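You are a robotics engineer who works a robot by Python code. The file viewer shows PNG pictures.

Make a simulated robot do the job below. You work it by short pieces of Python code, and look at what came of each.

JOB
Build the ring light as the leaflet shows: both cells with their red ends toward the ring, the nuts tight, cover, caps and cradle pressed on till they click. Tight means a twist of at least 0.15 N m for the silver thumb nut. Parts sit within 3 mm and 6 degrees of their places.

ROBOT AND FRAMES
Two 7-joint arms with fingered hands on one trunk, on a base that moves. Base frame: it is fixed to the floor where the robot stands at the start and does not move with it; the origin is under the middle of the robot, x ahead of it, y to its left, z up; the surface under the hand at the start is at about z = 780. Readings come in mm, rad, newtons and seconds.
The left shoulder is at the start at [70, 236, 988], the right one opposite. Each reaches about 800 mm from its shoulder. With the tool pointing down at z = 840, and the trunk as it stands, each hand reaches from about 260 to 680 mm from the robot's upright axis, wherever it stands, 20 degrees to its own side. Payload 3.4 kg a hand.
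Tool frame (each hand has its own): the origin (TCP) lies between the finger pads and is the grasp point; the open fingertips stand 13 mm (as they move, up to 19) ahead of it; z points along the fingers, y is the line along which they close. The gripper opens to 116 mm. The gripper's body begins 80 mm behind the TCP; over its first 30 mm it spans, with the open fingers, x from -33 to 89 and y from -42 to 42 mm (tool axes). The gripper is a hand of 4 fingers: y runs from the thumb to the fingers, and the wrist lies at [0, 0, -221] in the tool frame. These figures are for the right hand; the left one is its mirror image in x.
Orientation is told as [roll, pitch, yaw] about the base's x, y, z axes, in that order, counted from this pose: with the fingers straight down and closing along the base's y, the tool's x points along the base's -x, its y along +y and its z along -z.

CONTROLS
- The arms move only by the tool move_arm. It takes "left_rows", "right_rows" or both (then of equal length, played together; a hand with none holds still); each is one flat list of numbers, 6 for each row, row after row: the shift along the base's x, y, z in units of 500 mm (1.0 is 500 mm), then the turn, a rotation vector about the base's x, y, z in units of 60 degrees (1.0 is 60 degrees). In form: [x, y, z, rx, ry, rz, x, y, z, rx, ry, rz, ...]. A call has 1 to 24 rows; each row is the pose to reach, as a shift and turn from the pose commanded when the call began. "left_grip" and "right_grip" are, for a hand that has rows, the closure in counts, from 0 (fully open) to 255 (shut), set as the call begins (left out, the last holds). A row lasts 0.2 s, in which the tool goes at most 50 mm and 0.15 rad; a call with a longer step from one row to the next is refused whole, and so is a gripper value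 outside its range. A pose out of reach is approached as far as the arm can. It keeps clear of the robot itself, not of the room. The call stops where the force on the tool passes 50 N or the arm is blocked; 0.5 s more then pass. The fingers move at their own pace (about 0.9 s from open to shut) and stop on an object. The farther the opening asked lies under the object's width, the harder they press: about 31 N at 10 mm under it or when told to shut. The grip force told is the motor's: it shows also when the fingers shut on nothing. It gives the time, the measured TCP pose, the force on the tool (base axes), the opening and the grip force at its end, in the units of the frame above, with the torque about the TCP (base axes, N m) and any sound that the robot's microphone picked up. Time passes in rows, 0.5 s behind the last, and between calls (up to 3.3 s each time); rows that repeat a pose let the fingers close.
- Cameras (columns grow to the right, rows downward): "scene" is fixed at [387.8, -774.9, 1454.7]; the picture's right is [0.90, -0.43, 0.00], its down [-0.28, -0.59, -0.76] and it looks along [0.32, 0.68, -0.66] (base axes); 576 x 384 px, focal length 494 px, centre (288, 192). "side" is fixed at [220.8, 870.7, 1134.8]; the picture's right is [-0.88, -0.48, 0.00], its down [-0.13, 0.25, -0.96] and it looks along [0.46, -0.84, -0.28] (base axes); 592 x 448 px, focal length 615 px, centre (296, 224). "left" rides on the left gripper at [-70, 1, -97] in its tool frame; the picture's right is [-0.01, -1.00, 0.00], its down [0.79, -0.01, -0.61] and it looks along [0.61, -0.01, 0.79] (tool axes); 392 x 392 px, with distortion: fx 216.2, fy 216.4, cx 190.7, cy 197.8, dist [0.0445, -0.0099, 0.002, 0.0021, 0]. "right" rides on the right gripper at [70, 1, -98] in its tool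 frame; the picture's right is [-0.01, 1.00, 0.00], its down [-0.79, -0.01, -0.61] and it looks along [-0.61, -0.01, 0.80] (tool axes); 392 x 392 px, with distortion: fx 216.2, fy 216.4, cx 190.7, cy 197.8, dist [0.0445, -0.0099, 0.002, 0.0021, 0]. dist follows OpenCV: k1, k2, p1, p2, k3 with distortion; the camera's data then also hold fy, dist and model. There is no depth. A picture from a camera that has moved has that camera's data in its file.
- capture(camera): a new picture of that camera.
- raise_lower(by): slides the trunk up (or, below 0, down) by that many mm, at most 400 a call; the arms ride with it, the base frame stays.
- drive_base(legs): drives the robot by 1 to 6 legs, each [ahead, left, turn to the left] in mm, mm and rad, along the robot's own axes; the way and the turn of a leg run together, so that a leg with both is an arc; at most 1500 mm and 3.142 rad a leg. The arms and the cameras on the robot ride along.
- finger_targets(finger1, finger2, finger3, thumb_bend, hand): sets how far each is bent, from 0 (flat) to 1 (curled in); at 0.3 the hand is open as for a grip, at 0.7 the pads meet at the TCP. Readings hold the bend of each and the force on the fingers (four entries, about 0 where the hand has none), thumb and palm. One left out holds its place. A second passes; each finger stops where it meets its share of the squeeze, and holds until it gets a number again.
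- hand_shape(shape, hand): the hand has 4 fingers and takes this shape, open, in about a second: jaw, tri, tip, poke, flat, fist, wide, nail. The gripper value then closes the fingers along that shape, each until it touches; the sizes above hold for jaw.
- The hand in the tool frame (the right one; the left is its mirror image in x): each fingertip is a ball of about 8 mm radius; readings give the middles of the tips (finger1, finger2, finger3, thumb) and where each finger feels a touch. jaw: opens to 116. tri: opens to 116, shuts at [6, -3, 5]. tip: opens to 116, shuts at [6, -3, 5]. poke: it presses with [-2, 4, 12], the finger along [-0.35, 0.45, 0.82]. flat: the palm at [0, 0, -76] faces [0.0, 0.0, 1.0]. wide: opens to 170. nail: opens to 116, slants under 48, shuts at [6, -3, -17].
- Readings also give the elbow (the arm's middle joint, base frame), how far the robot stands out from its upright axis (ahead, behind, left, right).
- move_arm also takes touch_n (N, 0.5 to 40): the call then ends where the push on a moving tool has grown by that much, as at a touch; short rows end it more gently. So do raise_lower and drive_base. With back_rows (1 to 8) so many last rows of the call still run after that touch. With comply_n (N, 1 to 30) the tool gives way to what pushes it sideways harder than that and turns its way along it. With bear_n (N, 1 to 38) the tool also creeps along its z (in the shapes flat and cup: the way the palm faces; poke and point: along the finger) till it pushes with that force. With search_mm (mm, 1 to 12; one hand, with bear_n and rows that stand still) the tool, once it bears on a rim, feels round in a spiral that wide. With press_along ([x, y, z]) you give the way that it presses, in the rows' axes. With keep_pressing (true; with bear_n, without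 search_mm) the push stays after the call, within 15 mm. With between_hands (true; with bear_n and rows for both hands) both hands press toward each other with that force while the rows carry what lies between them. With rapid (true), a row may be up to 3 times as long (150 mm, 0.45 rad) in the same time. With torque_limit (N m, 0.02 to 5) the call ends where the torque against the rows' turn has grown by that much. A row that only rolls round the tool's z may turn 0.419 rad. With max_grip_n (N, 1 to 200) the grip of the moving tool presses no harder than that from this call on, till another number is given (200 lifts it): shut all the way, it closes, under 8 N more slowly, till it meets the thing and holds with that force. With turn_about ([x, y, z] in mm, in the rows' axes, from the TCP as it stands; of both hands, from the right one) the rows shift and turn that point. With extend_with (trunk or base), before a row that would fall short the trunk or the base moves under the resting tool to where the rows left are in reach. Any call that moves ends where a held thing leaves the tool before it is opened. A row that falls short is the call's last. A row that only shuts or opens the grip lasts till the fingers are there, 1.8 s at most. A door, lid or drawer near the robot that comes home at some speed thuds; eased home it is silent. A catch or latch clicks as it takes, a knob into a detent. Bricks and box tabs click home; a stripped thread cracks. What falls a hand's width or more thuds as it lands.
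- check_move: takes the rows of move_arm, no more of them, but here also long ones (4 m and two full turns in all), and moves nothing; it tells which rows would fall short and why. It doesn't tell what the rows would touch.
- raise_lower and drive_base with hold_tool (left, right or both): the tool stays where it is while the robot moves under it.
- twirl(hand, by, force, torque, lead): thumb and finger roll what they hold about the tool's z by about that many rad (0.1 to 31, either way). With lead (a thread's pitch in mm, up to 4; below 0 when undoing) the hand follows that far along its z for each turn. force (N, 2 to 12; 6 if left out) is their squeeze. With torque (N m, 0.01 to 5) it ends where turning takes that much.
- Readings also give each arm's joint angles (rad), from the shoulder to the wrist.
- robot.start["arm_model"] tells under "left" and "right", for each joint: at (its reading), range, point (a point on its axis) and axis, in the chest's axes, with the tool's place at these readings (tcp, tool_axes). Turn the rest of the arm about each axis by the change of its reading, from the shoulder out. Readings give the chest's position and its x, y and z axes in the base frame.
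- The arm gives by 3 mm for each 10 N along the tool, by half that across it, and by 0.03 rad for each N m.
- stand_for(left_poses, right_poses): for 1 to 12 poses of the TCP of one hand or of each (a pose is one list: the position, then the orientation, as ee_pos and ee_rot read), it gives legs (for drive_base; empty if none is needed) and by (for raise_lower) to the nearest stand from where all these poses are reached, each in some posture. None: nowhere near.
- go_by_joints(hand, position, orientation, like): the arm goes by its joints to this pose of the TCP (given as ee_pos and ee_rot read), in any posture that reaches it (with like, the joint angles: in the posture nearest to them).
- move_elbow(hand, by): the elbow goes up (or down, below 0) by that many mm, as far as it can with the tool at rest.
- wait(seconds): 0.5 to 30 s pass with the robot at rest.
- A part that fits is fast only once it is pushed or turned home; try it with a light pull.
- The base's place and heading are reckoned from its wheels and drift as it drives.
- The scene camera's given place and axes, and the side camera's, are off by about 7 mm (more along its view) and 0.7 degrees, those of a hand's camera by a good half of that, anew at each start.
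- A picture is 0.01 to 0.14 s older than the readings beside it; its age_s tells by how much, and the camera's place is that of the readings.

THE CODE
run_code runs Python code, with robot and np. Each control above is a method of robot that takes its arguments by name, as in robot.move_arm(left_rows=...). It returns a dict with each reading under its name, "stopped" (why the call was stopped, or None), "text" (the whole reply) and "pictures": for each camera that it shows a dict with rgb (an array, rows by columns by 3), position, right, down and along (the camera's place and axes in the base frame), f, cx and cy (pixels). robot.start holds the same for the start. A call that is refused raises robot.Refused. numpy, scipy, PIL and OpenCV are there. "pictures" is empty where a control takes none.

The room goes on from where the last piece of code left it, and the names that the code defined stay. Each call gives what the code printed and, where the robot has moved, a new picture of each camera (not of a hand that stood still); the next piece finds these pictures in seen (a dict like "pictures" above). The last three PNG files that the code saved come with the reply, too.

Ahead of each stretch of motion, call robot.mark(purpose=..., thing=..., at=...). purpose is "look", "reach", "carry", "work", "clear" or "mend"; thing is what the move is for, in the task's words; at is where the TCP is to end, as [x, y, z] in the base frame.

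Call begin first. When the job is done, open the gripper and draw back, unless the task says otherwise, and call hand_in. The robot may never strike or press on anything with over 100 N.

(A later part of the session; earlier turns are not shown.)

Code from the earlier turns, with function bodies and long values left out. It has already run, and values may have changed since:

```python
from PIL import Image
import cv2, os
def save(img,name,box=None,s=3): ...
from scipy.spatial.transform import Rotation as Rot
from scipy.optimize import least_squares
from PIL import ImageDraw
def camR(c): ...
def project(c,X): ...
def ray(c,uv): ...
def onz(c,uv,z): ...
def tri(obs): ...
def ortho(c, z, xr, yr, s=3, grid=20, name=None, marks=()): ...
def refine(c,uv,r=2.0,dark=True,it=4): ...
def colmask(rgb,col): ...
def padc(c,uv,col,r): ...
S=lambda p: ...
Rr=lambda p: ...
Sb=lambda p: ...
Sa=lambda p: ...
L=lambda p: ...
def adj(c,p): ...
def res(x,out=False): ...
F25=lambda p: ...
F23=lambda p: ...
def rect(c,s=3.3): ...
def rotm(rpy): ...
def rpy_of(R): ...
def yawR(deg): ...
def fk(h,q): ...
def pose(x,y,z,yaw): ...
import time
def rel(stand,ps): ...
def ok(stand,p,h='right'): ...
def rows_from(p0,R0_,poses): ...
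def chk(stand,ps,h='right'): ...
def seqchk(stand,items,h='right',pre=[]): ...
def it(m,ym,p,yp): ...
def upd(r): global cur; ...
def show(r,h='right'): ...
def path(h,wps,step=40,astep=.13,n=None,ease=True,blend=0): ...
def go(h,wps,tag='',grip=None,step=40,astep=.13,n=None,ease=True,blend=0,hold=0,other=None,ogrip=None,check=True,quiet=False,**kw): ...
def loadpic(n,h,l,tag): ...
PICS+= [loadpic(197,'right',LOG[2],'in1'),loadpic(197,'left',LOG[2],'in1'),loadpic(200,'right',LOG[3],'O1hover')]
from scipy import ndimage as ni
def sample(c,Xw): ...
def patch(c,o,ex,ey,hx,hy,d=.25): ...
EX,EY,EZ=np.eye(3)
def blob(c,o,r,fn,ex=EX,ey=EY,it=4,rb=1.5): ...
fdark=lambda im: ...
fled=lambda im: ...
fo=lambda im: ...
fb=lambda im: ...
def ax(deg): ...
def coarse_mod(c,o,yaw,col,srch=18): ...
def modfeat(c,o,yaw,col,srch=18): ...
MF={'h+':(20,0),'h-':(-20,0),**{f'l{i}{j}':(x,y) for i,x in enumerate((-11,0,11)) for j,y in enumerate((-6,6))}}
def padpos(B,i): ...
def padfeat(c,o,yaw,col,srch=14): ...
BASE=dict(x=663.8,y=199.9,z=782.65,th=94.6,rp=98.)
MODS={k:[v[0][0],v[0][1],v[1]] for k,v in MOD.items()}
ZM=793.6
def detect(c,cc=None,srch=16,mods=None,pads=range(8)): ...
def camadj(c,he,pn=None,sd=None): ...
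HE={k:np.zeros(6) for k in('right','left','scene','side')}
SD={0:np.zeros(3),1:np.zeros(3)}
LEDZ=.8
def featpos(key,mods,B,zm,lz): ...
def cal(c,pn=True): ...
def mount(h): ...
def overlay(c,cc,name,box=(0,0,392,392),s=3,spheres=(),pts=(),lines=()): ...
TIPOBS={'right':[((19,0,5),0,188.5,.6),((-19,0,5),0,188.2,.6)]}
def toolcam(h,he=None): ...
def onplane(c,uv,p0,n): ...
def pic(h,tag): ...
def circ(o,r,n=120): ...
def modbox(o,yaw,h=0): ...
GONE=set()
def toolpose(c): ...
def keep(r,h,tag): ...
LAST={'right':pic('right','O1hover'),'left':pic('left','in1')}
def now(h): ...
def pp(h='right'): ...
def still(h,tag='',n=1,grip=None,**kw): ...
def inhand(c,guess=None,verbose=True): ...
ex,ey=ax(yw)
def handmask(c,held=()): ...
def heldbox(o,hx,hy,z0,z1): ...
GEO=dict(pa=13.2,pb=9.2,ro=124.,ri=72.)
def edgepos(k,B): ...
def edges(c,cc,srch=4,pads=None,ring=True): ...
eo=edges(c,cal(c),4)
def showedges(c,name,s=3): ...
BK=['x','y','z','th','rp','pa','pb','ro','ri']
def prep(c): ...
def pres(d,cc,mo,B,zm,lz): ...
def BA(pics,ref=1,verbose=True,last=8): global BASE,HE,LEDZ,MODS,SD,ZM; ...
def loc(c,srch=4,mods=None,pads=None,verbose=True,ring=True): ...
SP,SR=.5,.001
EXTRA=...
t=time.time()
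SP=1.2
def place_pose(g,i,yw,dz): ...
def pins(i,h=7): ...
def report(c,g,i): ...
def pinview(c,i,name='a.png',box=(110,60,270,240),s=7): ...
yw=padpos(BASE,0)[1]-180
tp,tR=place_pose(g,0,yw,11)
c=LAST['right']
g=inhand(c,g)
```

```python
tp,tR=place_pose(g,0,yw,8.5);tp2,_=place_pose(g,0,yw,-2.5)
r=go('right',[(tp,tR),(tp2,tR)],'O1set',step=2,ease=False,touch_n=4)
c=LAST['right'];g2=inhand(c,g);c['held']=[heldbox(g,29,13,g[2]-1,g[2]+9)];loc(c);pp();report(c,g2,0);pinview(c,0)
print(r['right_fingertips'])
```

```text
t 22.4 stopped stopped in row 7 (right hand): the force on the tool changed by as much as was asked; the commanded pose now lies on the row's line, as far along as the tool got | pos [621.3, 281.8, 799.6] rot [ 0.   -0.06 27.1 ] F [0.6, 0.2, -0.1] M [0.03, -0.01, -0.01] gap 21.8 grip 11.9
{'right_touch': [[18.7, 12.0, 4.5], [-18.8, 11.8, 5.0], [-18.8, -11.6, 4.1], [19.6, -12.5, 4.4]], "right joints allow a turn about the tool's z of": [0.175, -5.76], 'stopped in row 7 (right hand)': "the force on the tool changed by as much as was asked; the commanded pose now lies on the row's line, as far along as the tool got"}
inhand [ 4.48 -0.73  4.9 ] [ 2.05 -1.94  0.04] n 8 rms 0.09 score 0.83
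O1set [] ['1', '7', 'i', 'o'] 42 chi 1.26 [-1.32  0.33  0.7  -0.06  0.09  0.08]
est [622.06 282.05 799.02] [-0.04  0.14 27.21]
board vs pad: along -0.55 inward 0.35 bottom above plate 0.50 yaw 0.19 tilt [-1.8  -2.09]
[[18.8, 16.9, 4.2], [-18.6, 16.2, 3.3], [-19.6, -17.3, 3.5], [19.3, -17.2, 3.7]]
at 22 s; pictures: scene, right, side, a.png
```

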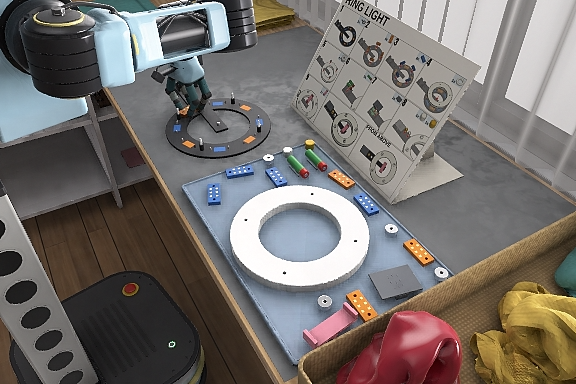

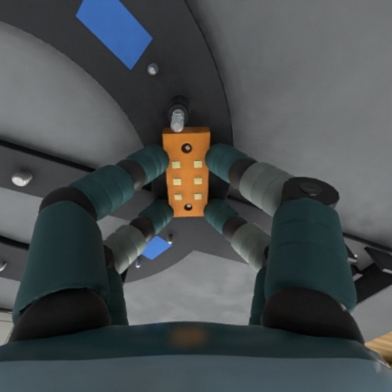

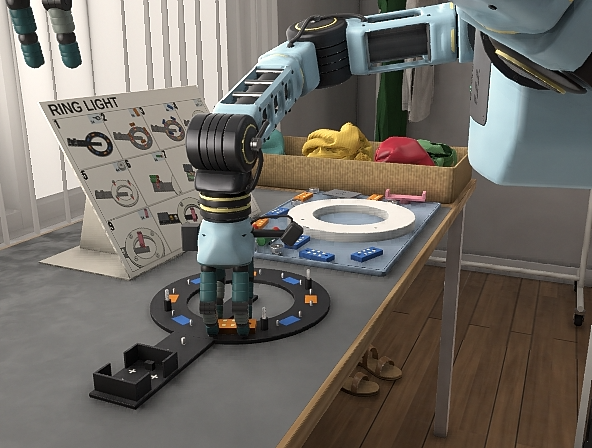

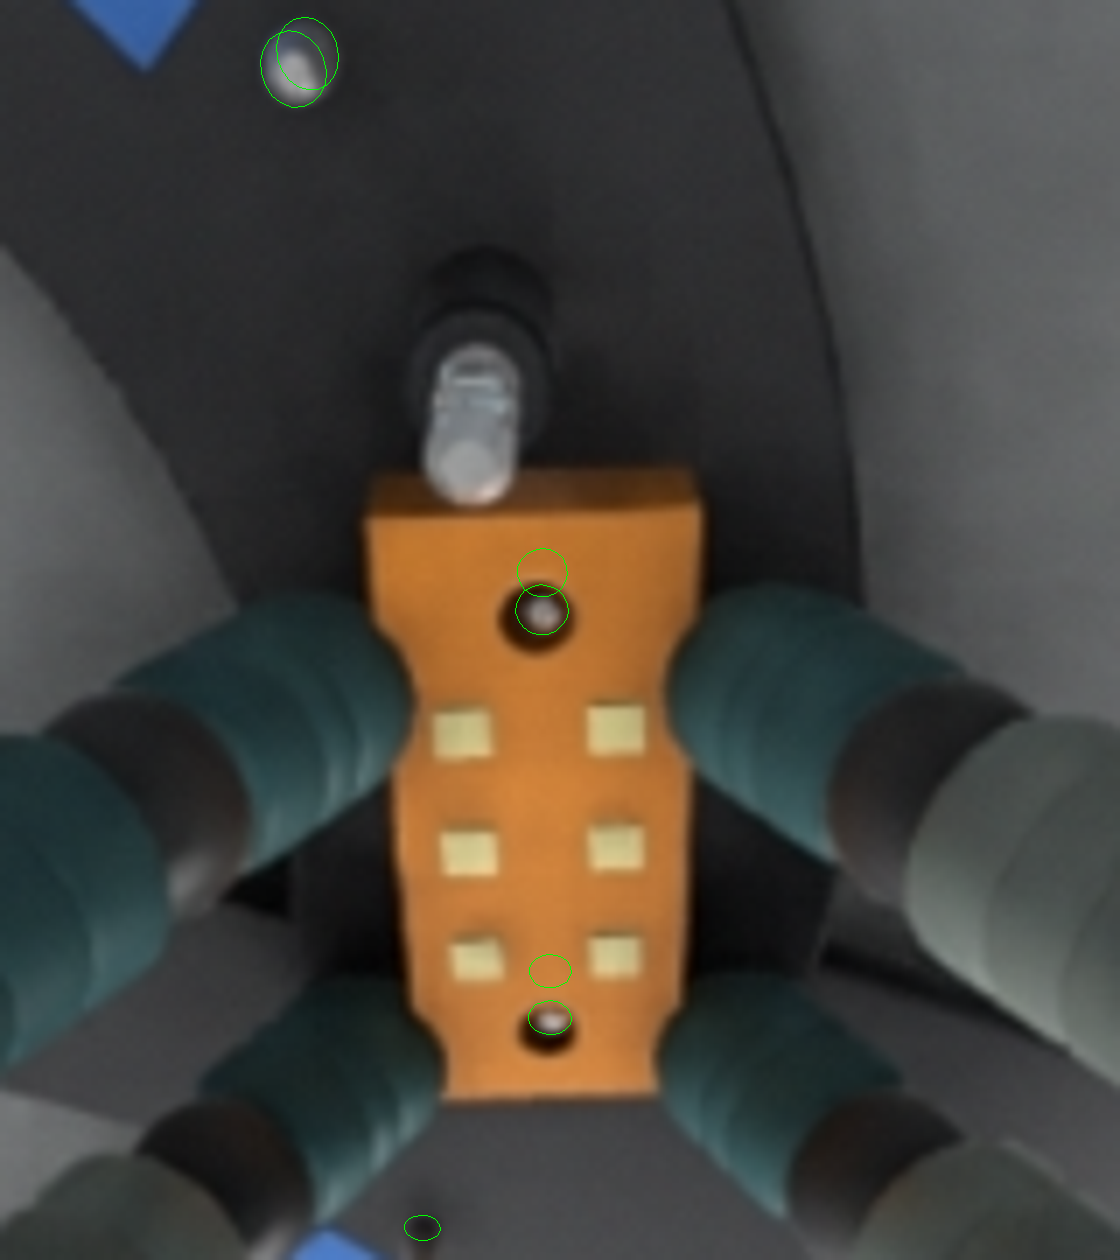

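```python
robot.mark(purpose='work',thing='orange LED board',at=[float(v) for v in now('right')[0]])
p,R=now('right')
r=go('right',[(p-EZ*5,None)],'O1press',step=1.25,ease=False,touch_n=10)
c=LAST['right'];g2=inhand(c,g);c['held']=[heldbox(g,29,13,g[2]-1,g[2]+9)];loc(c);pp();report(c,g2,0)
print(r['right_fingertips'])
```

```text
t 23.9 stopped stopped in row 4 (right hand): the force on the tool changed by as much as was asked; the commanded pose now lies on the row's line, as far along as the tool got | pos [621.1, 282.0, 799.2] rot [ 0.06 -0.11 27.04] F [0.6, 0.4, 1.4] M [-0.02, -0.02, 0.0] gap 21.6 grip 12.2
{'right_touch': [[18.8, 12.2, 3.3], [-19.6, 13.1, 4.6], [-18.7, -13.4, 4.9], [18.7, -12.4, 3.9]], "right joints allow a turn about the tool's z of": [0.175, -5.76], 'stopped in row 4 (right hand)': "the force on the tool changed by as much as was asked; the commanded pose now lies on the row's line, as far along as the tool got"}
inhand [ 4.31 -0.86  4.98] [ 1.41 -1.77 -0.08] n 8 rms 0.10 score 0.83
O1press [] ['1', '7', 'i', 'o'] 42 chi 1.24 [-1.34  0.35  0.79 -0.06  0.11  0.08]
est [621.86 282.23 798.71] [-0.06  0.14 27.2 ]
board vs pad: along -0.63 inward 0.24 bottom above plate 0.11 yaw 0.30 tilt [-1.62 -1.47]
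[[18.8, 16.9, 4.2], [-18.6, 16.2, 3.3], [-19.6, -17.3, 3.5], [19.3, -17.2, 3.7]]
at 24 s; pictures: scene, side
```

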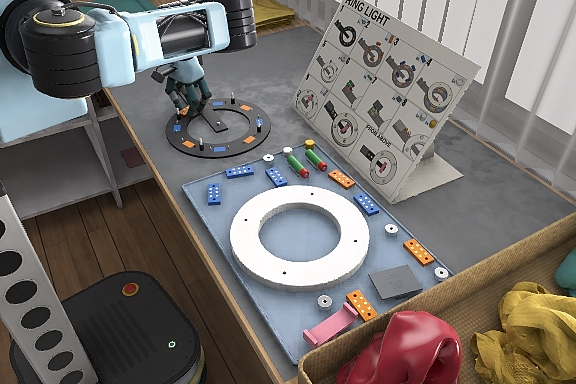

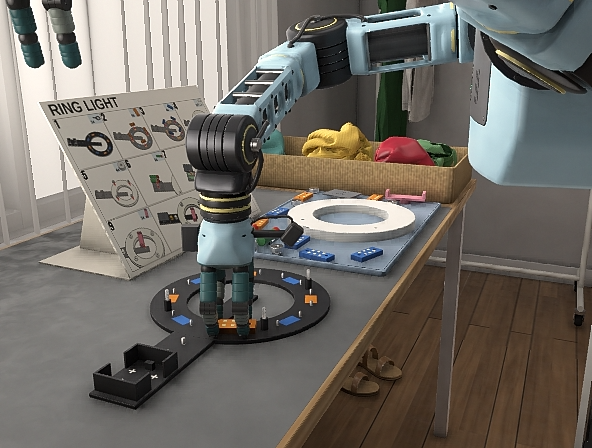

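```python
def fl(v): return [float(x) for x in v]
def release(h,thing,grip,up=45,tag='rel',step=18,**kw):
    p,R=now(h);robot.mark(purpose='clear',thing=thing,at=fl(p+EZ*up))
    ps=[(p,R)]+path(h,[(p+EZ*up,None)],step=step)
    r=upd(robot.move_arm(**{h+'_rows':rows_from(p,R,ps),h+'_grip':int(grip)},**kw));keep(r,h,tag);show(r,h)
    ex_={k:v for k,v in r.items() if k not in robot.start and 'joints allow' not in k}
    if ex_:print(ex_)
    return r
GONE.add(0)
r=release('right','orange LED board',186,50,'O1rel')
c=LAST['right'];loc(c);save(c['rgb'],'a.png',(60,0,330,260),4)
m=MODS['O2'];G=np.array([m[0],m[1],0])
robot.mark(purpose='reach',thing='orange LED board',at=fl(G+EZ*800))
r=go('right',[(G+[-15,25,862],m[2]-3),(G+EZ*828,m[2])],'O2pre',step=38,blend=1)
c=LAST['right'];loc(c);pp()
overlay(c,toolcam('right'),'b.png',(0,0,392,330),3.3,spheres=[(t,8) for t in c['tips']]);
```

```text
t 26.0 stopped None | pos [620.1, 282.0, 847.6] rot [ 0.06 -0.11 26.99] F [0.3, 0.0, -0.8] M [0.02, -0.01, -0.01] gap 29.9 grip 0.1
O1rel [] ['1', '7', 'i', 'o'] 42 chi 0.98 [ 0.19  0.42  0.62 -0.02  0.02  0.05]
t 29.4 stopped None | pos [822.3, -117.9, 828.5] rot [  0.23  -0.34 104.39] F [0.4, 0.4, -1.5] M [0.01, 0.0, 0.0] gap 29.9 grip 0.1
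{"right joints allow a turn about the tool's z of": [2.443, -3.316]}
O2pre ['O2'] ['4'] 2 chi 0.52 [-0.78 -0.57 -0.99 -0.01  0.    0.  ]
est [ 822.69 -119.15  827.15] [  0.15  -0.27 104.52]
at 29 s; pictures: scene, right, side, a.png, b.png
```

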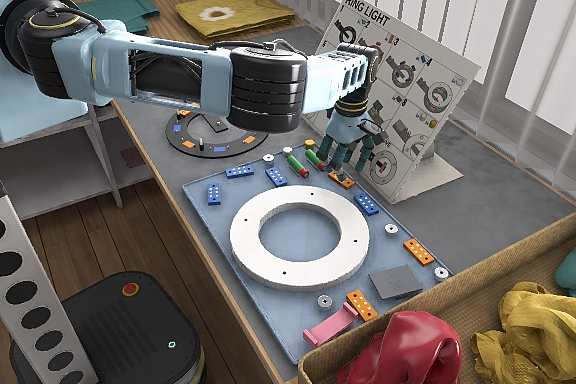

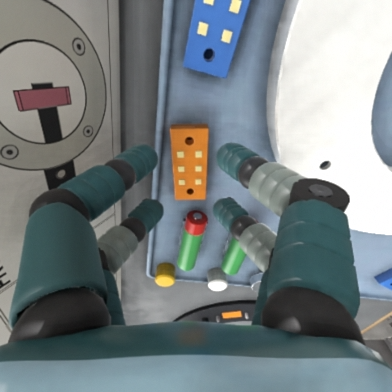

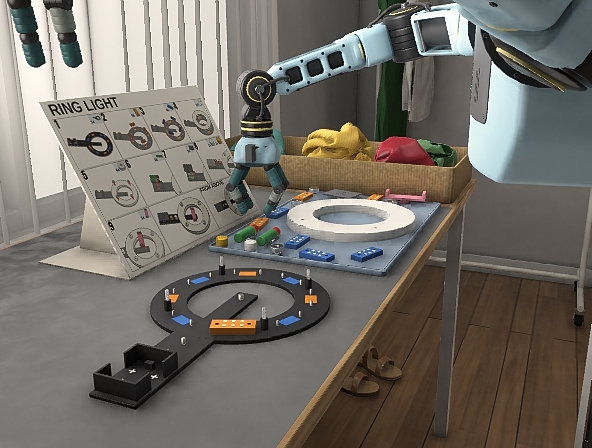

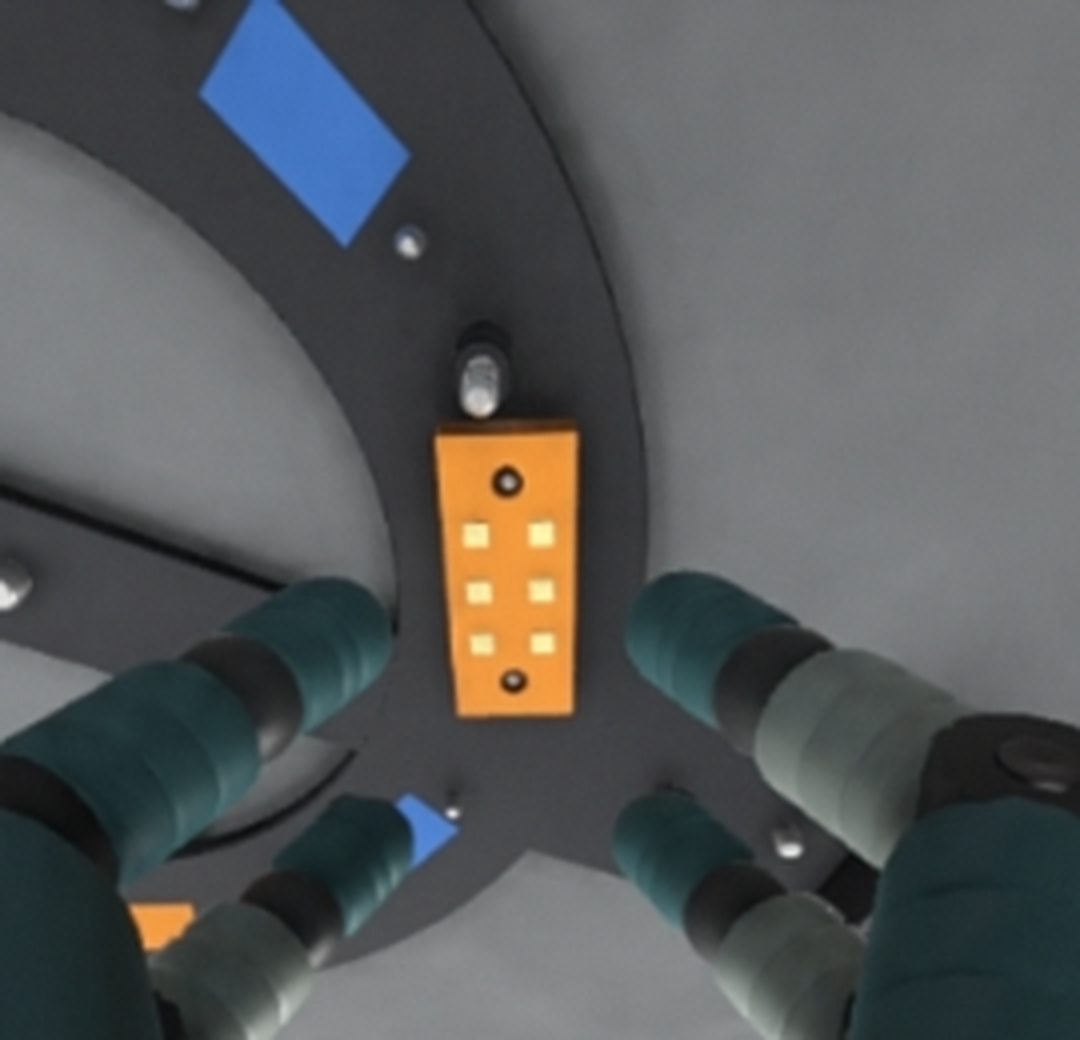

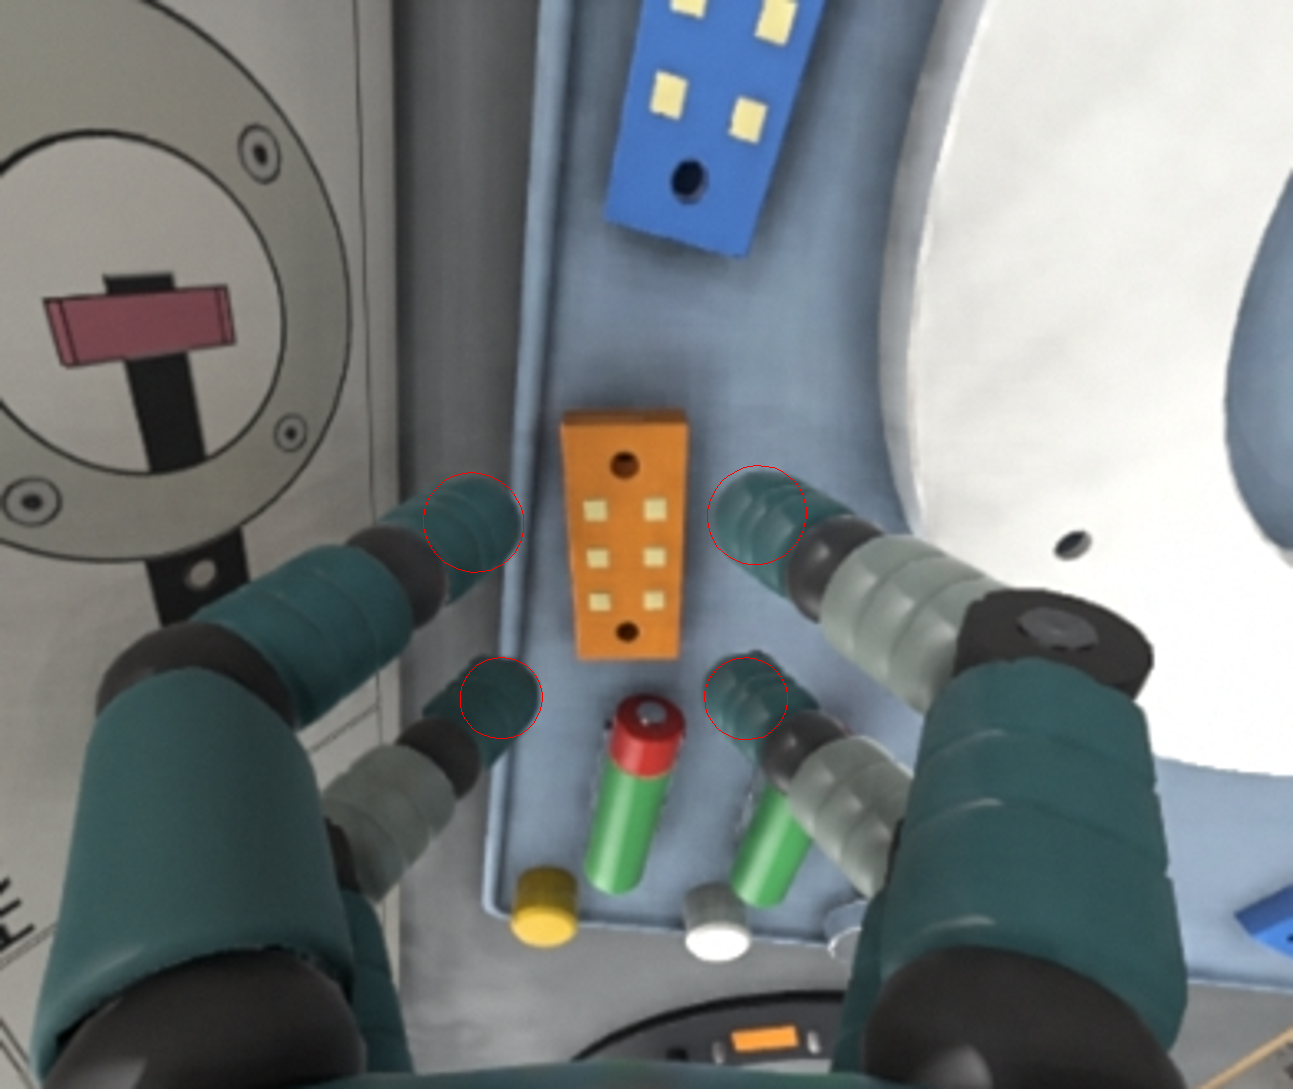

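```python
c=LAST['right'];BA(PICS,last=3)
import matplotlib;matplotlib.use('Agg');import matplotlib.pyplot as plt
fig,axx=plt.subplots(2,1,figsize=(12,9))
ex,ey=ax(93.9)
for a,o in zip(axx,([843,-158,788.2],[836,-55,788.2])):
  for nm in[('right','O2pre'),('right','in1'),('right','drive'),('right','start'),('scene','fixed')]:
    cc=cal(pic(*nm));im,v,A,B=patch(cc,o,ex,ey,6,22,.2);a.plot(-B[:,0],im[...,2].mean(1)/im[-20:,:,2].mean(),label=str(nm)+str(cc['position'].round()))
  a.legend();a.grid()
plt.savefig('a.png')
```

```text
right [ 0.95 -0.44 -5.58 -0.07  0.26  0.39] +- [0.32 0.63 1.47 0.04 0.07 0.08] [  73.33    1.59 -101.66]
left [ 6.46 -3.98 -3.15 -0.36  0.03 -0.09] +- [1.06 1.66 1.26 0.1  0.09 0.09] [-74.74  -5.01 -97.29]
stands {0: array([ 0.25, -4.09, -0.21]), 1: array([0., 0., 0.])}
{'x': 662.83, 'y': 192.12, 'z': 785.65, 'th': 94.42, 'rp': 98.06, 'pa': 13.08, 'pb': 8.16, 'ro': 125.22, 'ri': 75.08} zm 795.99 sig [0.75 0.61 1.39 0.09]
right O1press 0 42 chi 0.72 [-1.02  0.29  0.29 -0.02  0.02  0.02]
right O1rel 0 42 chi 0.57 [ 0.71  0.44 -0.23 -0.    0.    0.04]
right O2pre 8 2 chi 0.49 [-0.56 -0.65 -0.94 -0.01  0.   -0.01]
Traceback (most recent call last):
  File "code33", line 3, in <module>
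    import matplotlib;matplotlib.use('Agg');import matplotlib.pyplot as plt
    ^^^^^^^^^^^^^^^^^
ModuleNotFoundError: No module named 'matplotlib'
at 29 s; pictures: none, as the robot has not moved
```

```python
ex,ey=ax(93.9);rows=[]
for nm in[('right','O2pre'),('right','in1'),('right','drive'),('right','start'),('scene','fixed')]:
    cc=cal(pic(*nm));im,v,A,B=patch(cc,[845,-158,788],-ey,ex,25,4,.05);rows.append(np.clip(im*1.3,0,255));rows.append(np.zeros((6,im.shape[1],3)));print(nm,cc['position'])
I=Image.fromarray(np.vstack(rows).astype(np.uint8));d=ImageDraw.Draw(I)
for k in range(0,51,5):d.line([(k*20,0),(k*20,I.height)],fill=(255,0,0));d.text((k*20+2,2),str(k-25))
I.save('a.png')
save(pic('right','O2pre')['rgb'],'b.png',(130,230,230,310),12)
```

```text
('right', 'O2pre') [ 840.14 -191.02  928.51]
('right', 'in1') [ 617.98  -77.19 1099.85]
('right', 'drive') [ 740.44   29.64 1375.35]
('right', 'start') [ 449.3  -202.34 1204.51]
('scene', 'fixed') [ 385.07 -777.55 1446.93]
at 29 s; pictures: a.png, b.png
```

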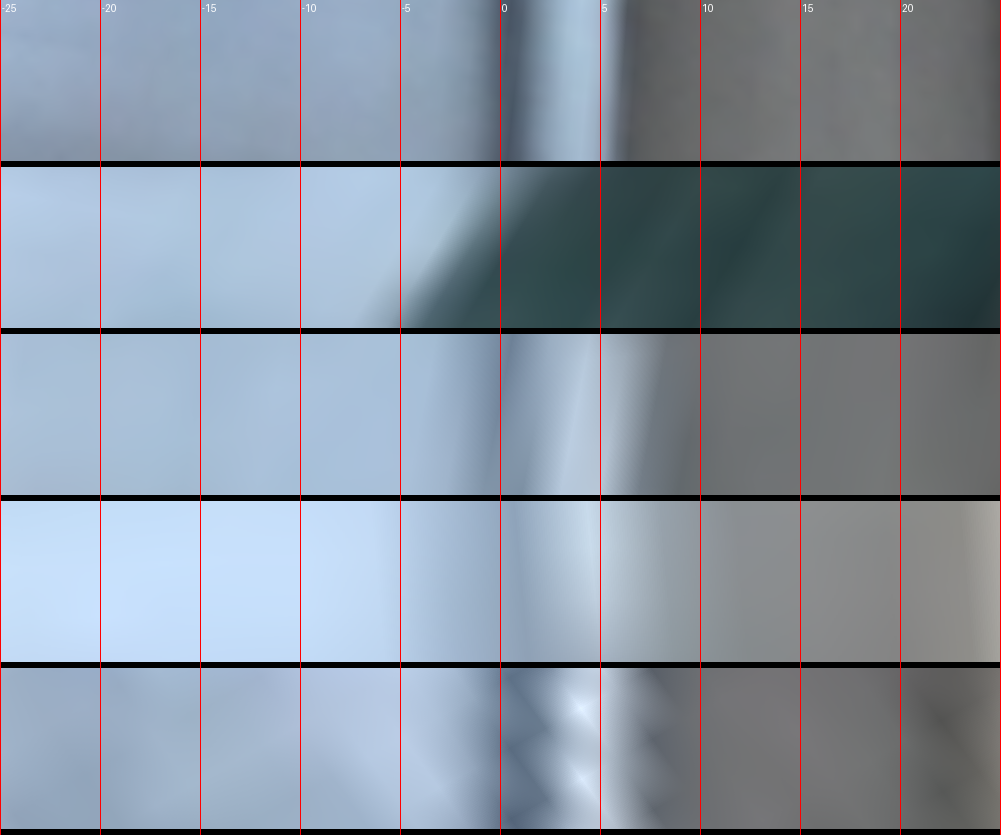

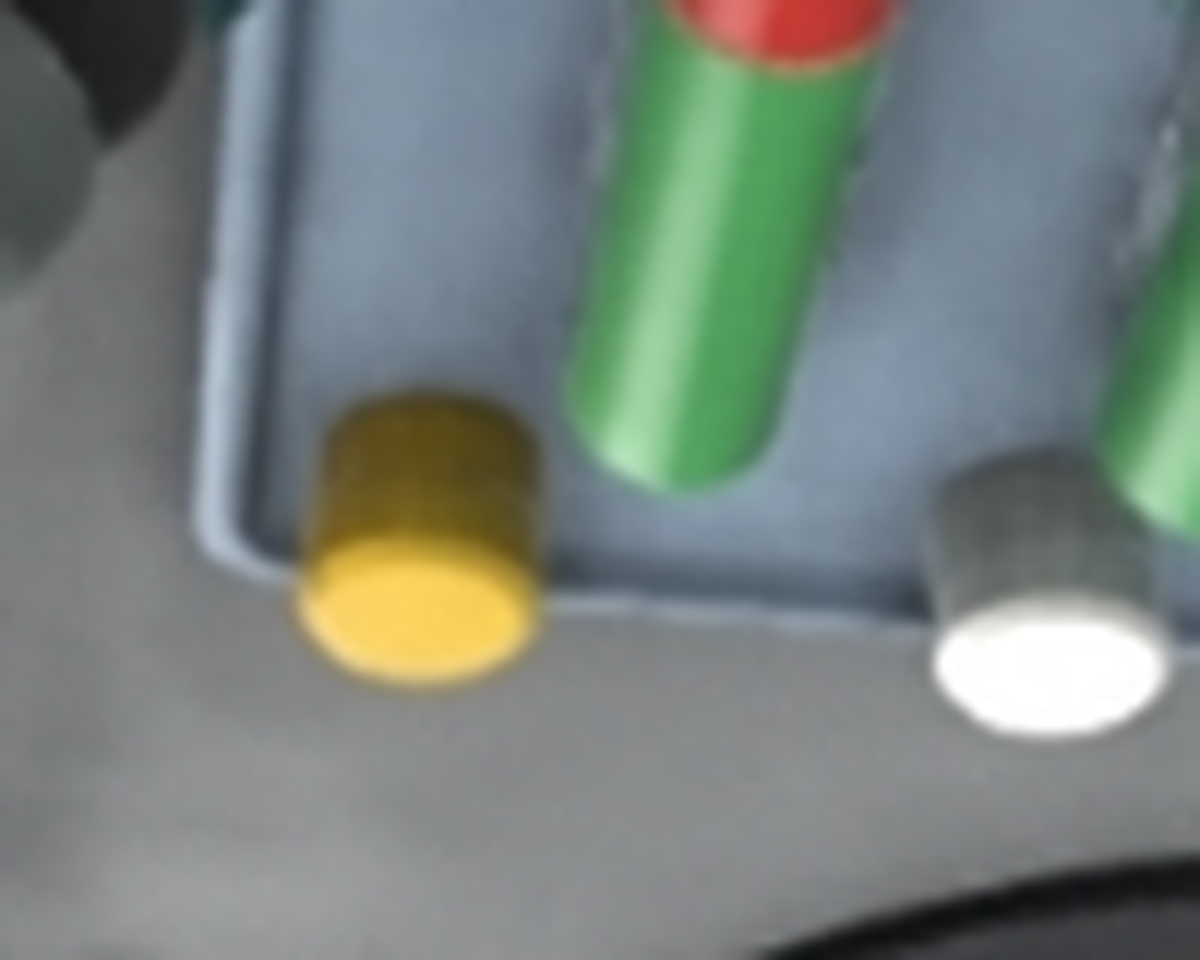

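```python
def pickdown(k,yaw,sh=0,lat=0,zend=800.,tn=4,zs=811):
    m=MODS[k];ex,ey=ax(yaw);G=np.array([m[0],m[1],0])+ex*sh+ey*lat
    h='right';p,R=now(h);Rt=yawR(yaw)
    n1=max(1,int(np.ceil((p[2]-zs)/10)))
    ps=path(h,[(G+EZ*zs,yaw)],n=n1,ease=False)
    for z in np.linspace(zs,zend,5)[1:]:ps.append((G+EZ*z,Rt))
    r=upd(robot.move_arm(right_rows=rows_from(p,R,ps),touch_n=tn));keep(r,h,k+'down');show(r,h);print(r['right_fingertips'],r.get('right_touch'))
    loc(LAST[h]);pp();return r
r=pickdown('O2',MODS['O2'][2],sh=3)
```

```text
t 31.6 stopped stopped in row 6 (right hand): the force on the tool changed by as much as was asked; the commanded pose now lies on the row's line, as far along as the tool got | pos [820.2, -114.4, 803.8] rot [ -0.06  -0.4  104.39] F [0.4, 0.8, 0.3] M [0.04, 0.01, -0.01] gap 29.9 grip 0.0
[[19.5, 22.3, 5.7], [-18.8, 23.6, 3.8], [-19.0, -24.4, 5.2], [19.6, -24.0, 4.4]] None
O2down ['O2'] [] 0 chi 0.82 [-1.03  0.63 -0.44 -0.01  0.01  0.  ]
est [ 820.93 -113.52  803.22] [ -0.08  -0.29 104.49]
at 32 s; pictures: scene, right, side
```

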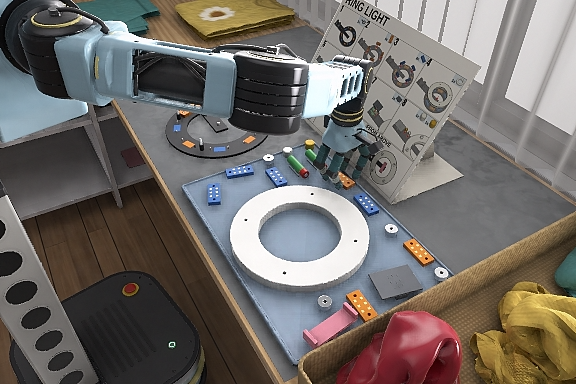

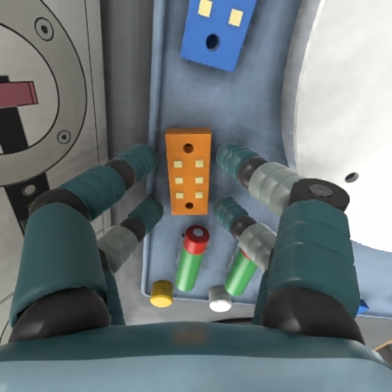

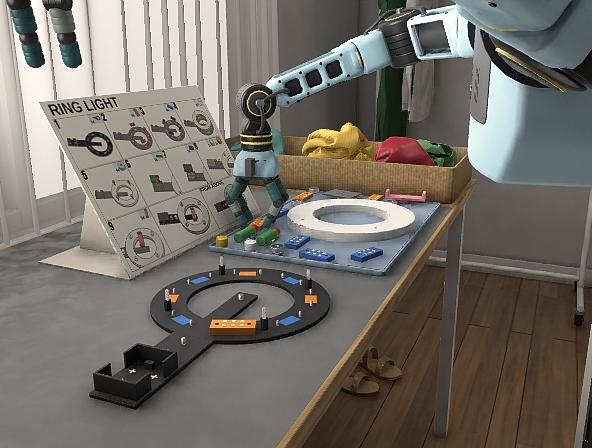

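```python
m=MODS['O2'];ex,ey=ax(m[2]);G=np.array([m[0],m[1],0])+ex*3+ey*.5
r=go('right',[(G+EZ*800,m[2])],'O2down2',n=2,ease=False,grip=195)
print(r['right_fingertips']);c=LAST['right'];loc(c);pp()
r=still('right','O2grip',grip=255,max_grip_n=12);print(r['right_fingertips'])
c=LAST['right'];g=inhand(c,[3,0,4,0,0,0]);save(c['rgb'],'a.png',(100,90,280,250),6)
```

```text
t 32.6 stopped None | pos [818.9, -113.1, 804.2] rot [ -0.29   0.46 104.56] F [-1.6, -0.3, 8.2] M [-0.09, -0.2, 0.04] gap 25.6 grip 0.0
{'right_touch': [None, None, [-13.7, -23.5, 13.1], [15.7, -20.0, 12.7]], "right joints allow a turn about the tool's z of": [2.443, -3.491]}
[[19.5, 22.0, 5.0], [-18.7, 21.9, 5.1], [-19.6, -21.3, 5.3], [19.0, -20.7, 3.6]]
O2down2 ['O2'] [] 0 chi 1.00 [-0.9  -0.55  0.08 -0.01  0.    0.01]
est [ 820.05 -114.21  802.31] [ -0.32   0.55 104.56]
t 33.4 stopped None | pos [821.0, -112.6, 803.6] rot [ -0.4    0.4  104.51] F [1.2, 0.3, 7.7] M [0.0, -0.07, 0.02] gap 20.6 grip 11.3
{'left_mean force': [-0.01, 0.14, 0.06], 'right_mean force': [0.4, -0.31, 8.01], 'right_touch': [[18.6, 11.0, 6.7], [-19.7, 12.1, 6.0], [-19.1, -12.4, 6.7], [17.4, -12.8, 7.9]]}
[[18.9, 17.8, 4.9], [-18.7, 16.5, 4.8], [-19.0, -17.1, 5.3], [19.0, -16.8, 4.1]]
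inhand [ 1.61 -0.69  8.54] [-0.04 -2.46 -0.21] n 8 rms 0.21 score 0.81
at 33 s; pictures: scene, right, side, a.png
```

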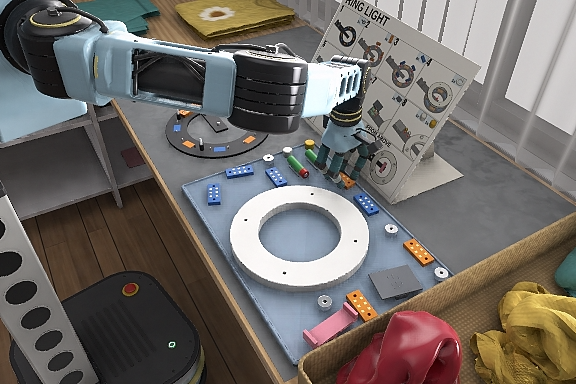

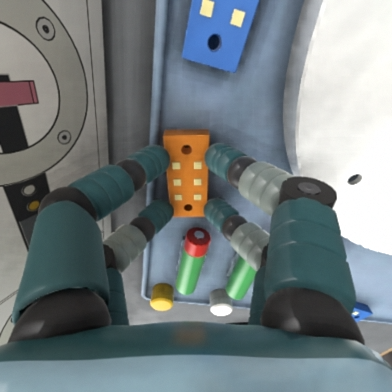

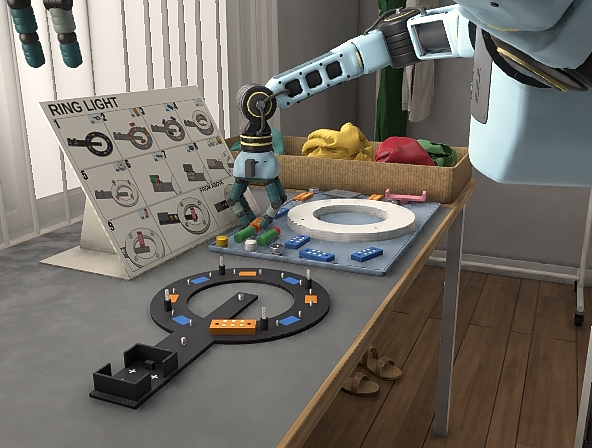

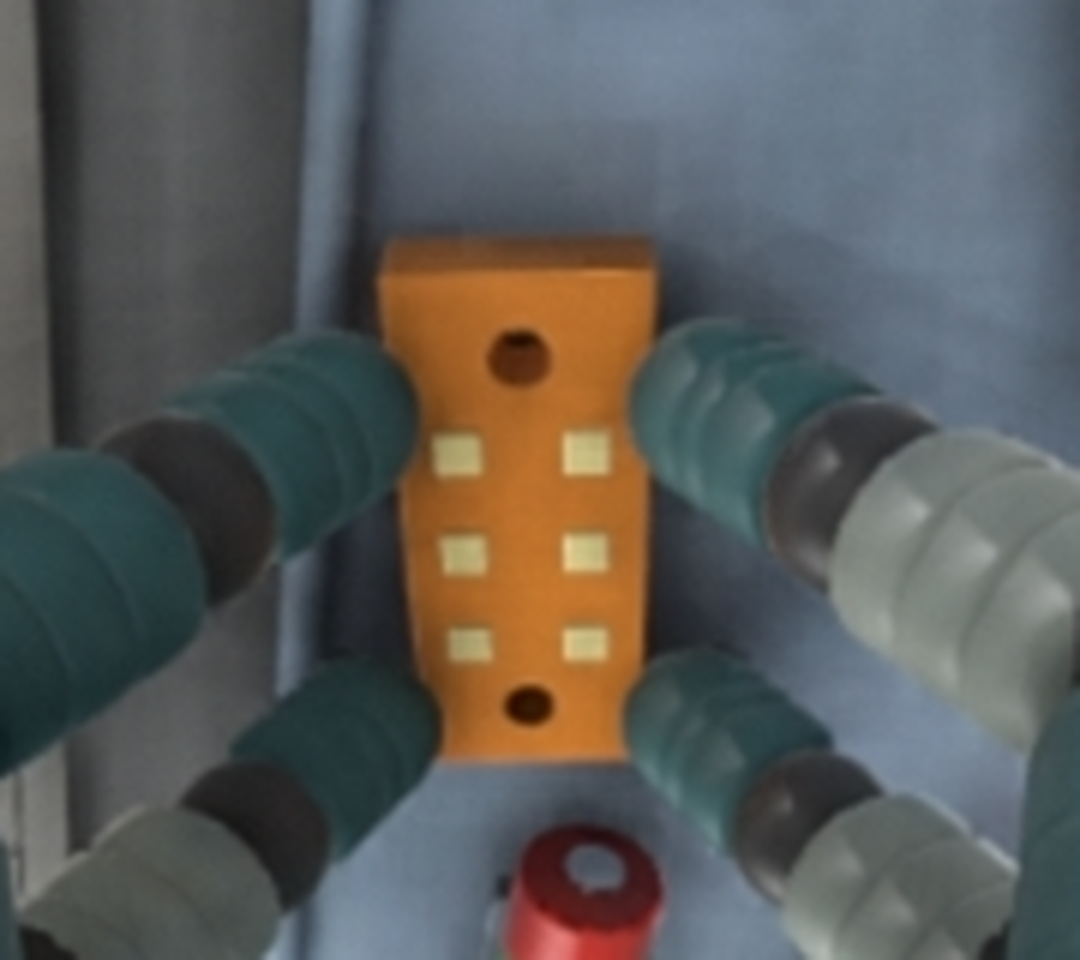

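```python
def blob(c,o,r,fn,ex=EX,ey=EY,it=4,rb=1.5):
    o=np.array(o,float)
    for _ in range(it):
        im,v,A,B=patch(c,o,ex,ey,r+rb,r+rb,.2);D=np.hypot(A,B)
        if not v[D<r].all():return None
        g=fn(im);bg=np.median(g[(D>r)&(D<r+rb)&v]);top=np.percentile(g[D<r],75 if fn is fdark else 95)
        if top-bg<12:return None
        w=np.clip(((g-bg)/(top-bg)-.3)/.4,0,1)*(D<r)
        if fn is fdark: w=np.maximum(w,ni.binary_erosion(ni.binary_fill_holes(w>.5),iterations=2))
        o=o+ex*(w*A).sum()/w.sum()+ey*(w*B).sum()/w.sum()
    return o,np.sqrt(w.sum()*.04/np.pi)*2
g=inhand(c,[3,0,6,0,0,0]);GONE.add('O2')
o,yw=padpos(BASE,6);yw-=360;print(o,yw)
robot.mark(purpose='carry',thing='orange LED board',at=fl(o+EZ*14))
p,R=now('right')
r=go('right',[(p+EZ*14,None)],'O2lift',step=4,ease=False);print(r['right_fingertips'])
c=LAST['right'];g=inhand(c,g);save(c['rgb'],'a.png',(100,90,280,250),6)
```

```text
inhand [ 1.58 -0.7   8.59] [-0.12 -2.45 -0.22] n 8 rms 0.20 score 0.83
[750.26 236.51 785.65] 116.91867162584765
t 35.5 stopped None | pos [818.9, -112.6, 816.0] rot [ -0.11   0.4  104.39] F [0.0, 0.7, -1.2] M [0.02, -0.03, 0.01] gap 17.9 grip 12.0
{'right_touch': [[19.0, 7.5, 3.9], [-19.5, 7.6, 5.4], [-17.3, -14.5, 12.4], [19.9, -15.8, 13.0]], "right joints allow a turn about the tool's z of": [2.443, -3.491]}
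[[19.2, 12.1, 3.1], [-19.0, 12.2, 3.4], [-19.1, -13.8, 3.7], [19.4, -14.4, 3.1]]
inhand [ 4.   -4.62  5.92] [-20.44   2.82  -0.5 ] n 7 rms 0.85 score 0.32
at 35 s; pictures: scene, right, side, a.png
```

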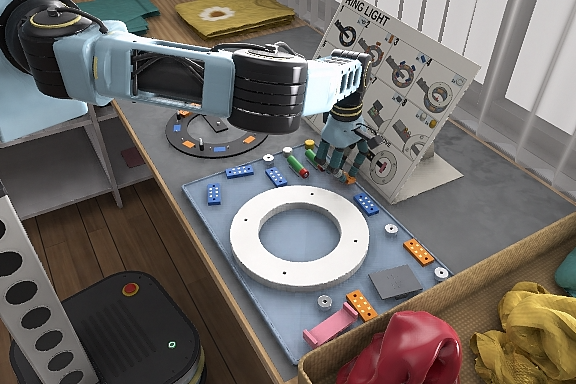

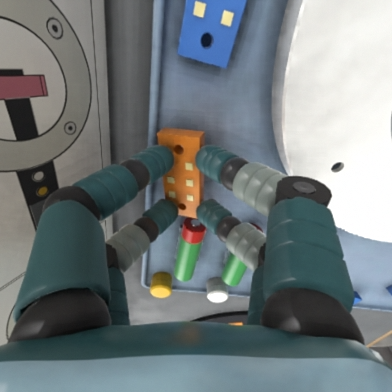

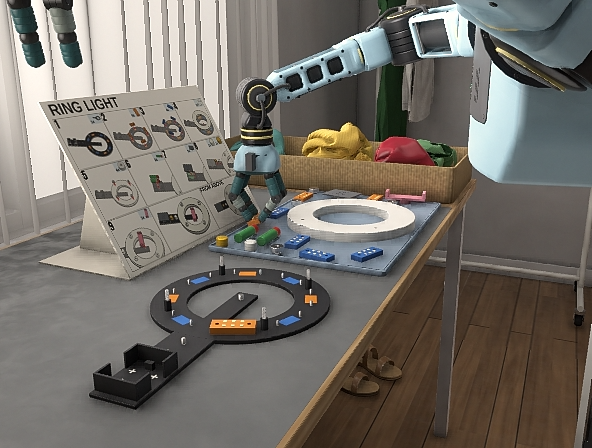

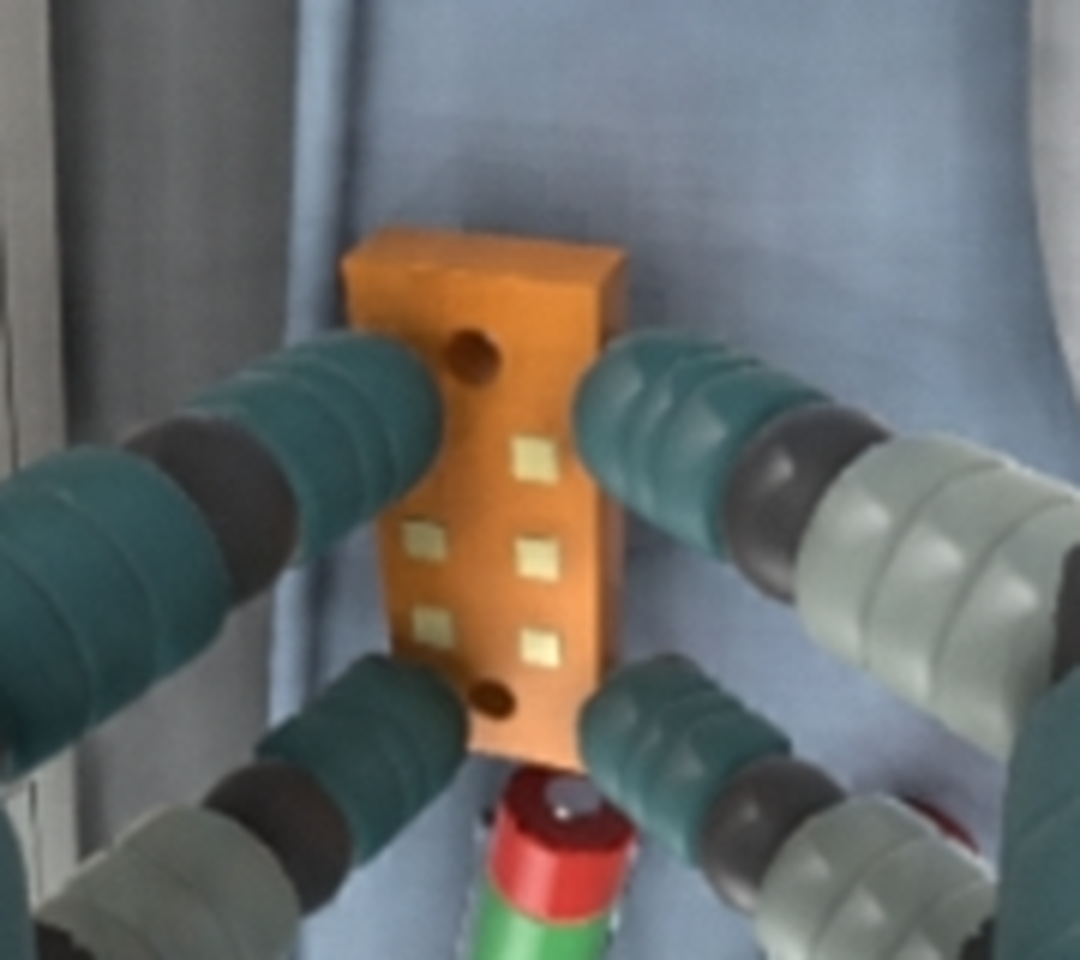

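```python
loc(LAST['right'],mods=['B4']);pp()
p,R=now('right');ex,ey=ax(104.5)
tgt=p+ey*13.5-ex*2
robot.mark(purpose='mend',thing='orange LED board',at=fl([tgt[0],tgt[1],805]))
r=go('right',[(tgt,98),(np.r_[tgt[:2],802],98)],'O2reset',step=3,astep=.03,ease=False,touch_n=2)
r=still('right','O2open',grip=180)
c=LAST['right'];loc(c,mods=['B4']);pp();g=inhand(c,[3,-3,10,0,0,0]);save(c['rgb'],'a.png',(100,90,280,250),6)
```

```text
no features
est [ 819.09 -113.76  814.6 ] [ -0.09   0.5  104.52]
t 37.8 stopped stopped in row 9 (right hand): the force on the tool changed by as much as was asked; the commanded pose now lies on the row's line, as far along as the tool got | pos [804.8, -118.8, 808.1] rot [ 0.17  0.   98.03] F [0.5, 1.0, 0.5] M [-0.01, -0.02, -0.01] gap 17.2 grip 11.5
{'right_touch': [[18.8, 6.6, 4.2], [-18.5, 7.8, 5.6], [-17.9, -15.2, 13.2], [20.5, -14.9, 13.0]], "right joints allow a turn about the tool's z of": [2.269, -3.491], 'stopped in row 9 (right hand)': "the force on the tool changed by as much as was asked; the commanded pose now lies on the row's line, as far along as the tool got"}
t 39.0 stopped None | pos [804.6, -118.8, 808.2] rot [ 0.17 -0.11 98.03] F [0.0, -0.3, 0.3] M [0.01, 0.01, -0.02] gap 33.6 grip 0.0
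{'left_mean force': [-0.1, 0.05, 0.27], 'right_mean force': [0.23, 0.05, 0.18]}
no features
est [ 807.17 -119.89  808.08] [ 0.07 -0.14 98.16]
inhand [ 2.47 -3.47 11.95] [ 0.06 -0.83 -0.54] n 8 rms 0.17 score 0.89
at 39 s; pictures: scene, right, side, a.png
```

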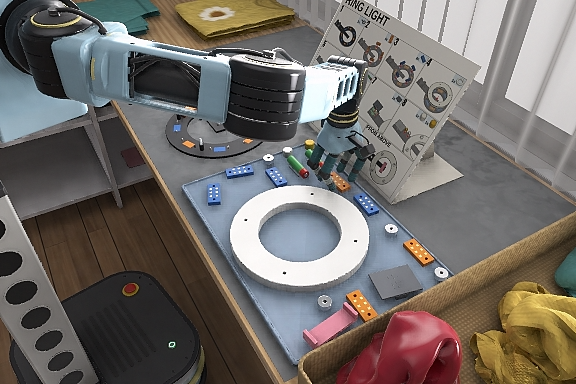

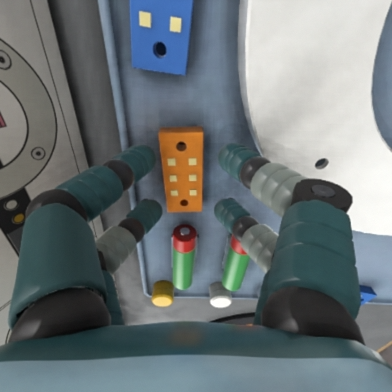

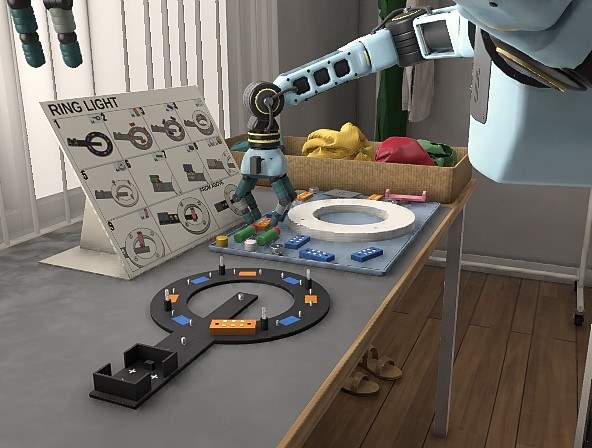

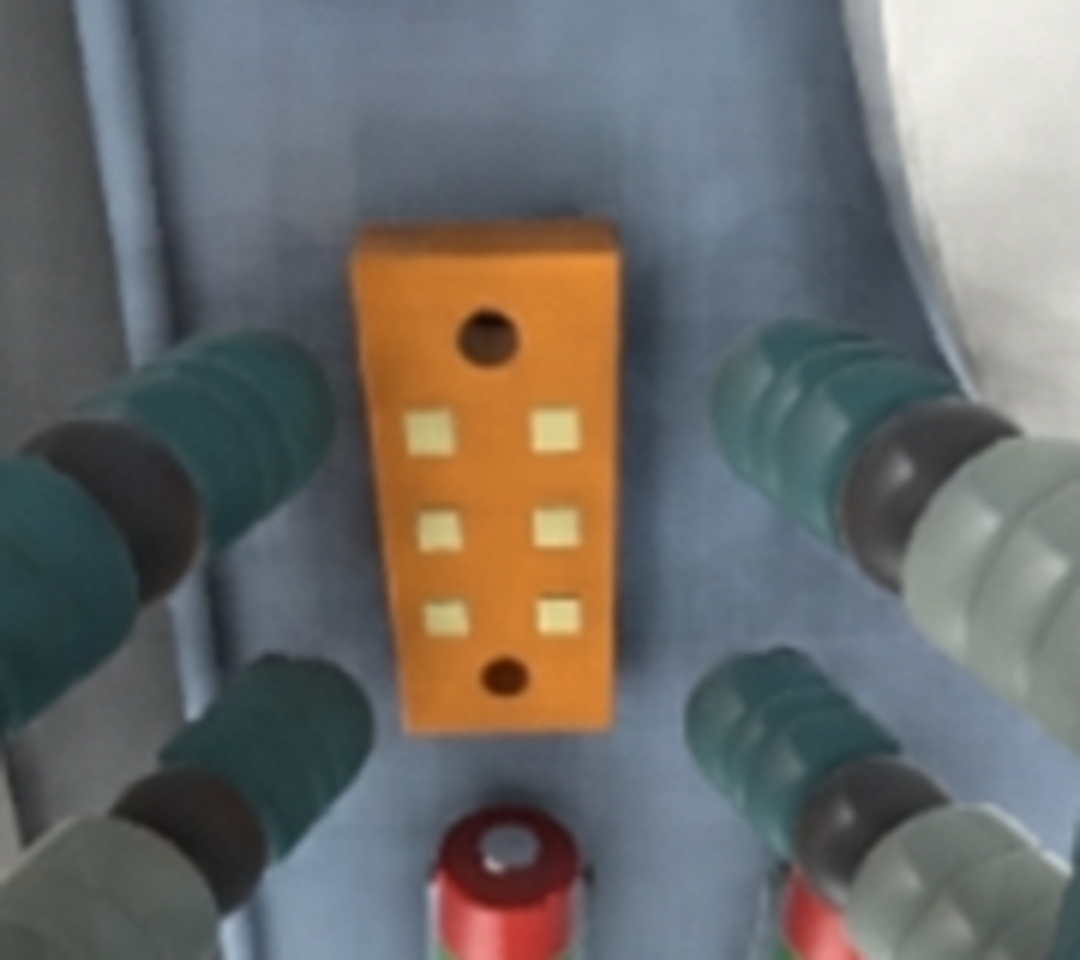

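```python
p,R=now('right');top=p+R@g[:3];yaw=98.16-np.degrees(g[5]);ex,ey=ax(yaw);G=np.r_[top[:2],0]+ey*.5+ex*1;print(top,yaw)
r=go('right',[(G+EZ*805.5,yaw),(G+EZ*797,yaw)],'O2down3',step=2,ease=False,touch_n=3,grip=189);print(r['right_fingertips']);pp()
g=inhand(LAST['right'],[1,0,4,0,0,0])
```

```text
[ 810.93 -121.82  796.12] 98.70262286212763
t 41.0 stopped stopped in row 7 (right hand): the force on the tool changed by as much as was asked; the commanded pose now lies on the row's line, as far along as the tool got | pos [808.6, -119.2, 802.0] rot [ 0.23 -0.23 98.38] F [0.5, 0.2, -0.3] M [-0.06, -0.02, 0.0] gap 29.3 grip 0.0
{"right joints allow a turn about the tool's z of": [2.269, -3.491], 'stopped in row 7 (right hand)': "the force on the tool changed by as much as was asked; the commanded pose now lies on the row's line, as far along as the tool got"}
[[18.7, 23.3, 5.2], [-19.0, 22.7, 5.4], [-19.2, -22.3, 5.1], [19.1, -22.8, 5.0]]
est [ 811.02 -117.8   800.67] [ 0.24 -0.14 98.54]
inhand [ 2.47 -0.28  4.55] [ 0.45  0.06 -0.12] n 8 rms 0.11 score 0.92
at 41 s; pictures: scene, right, side
```

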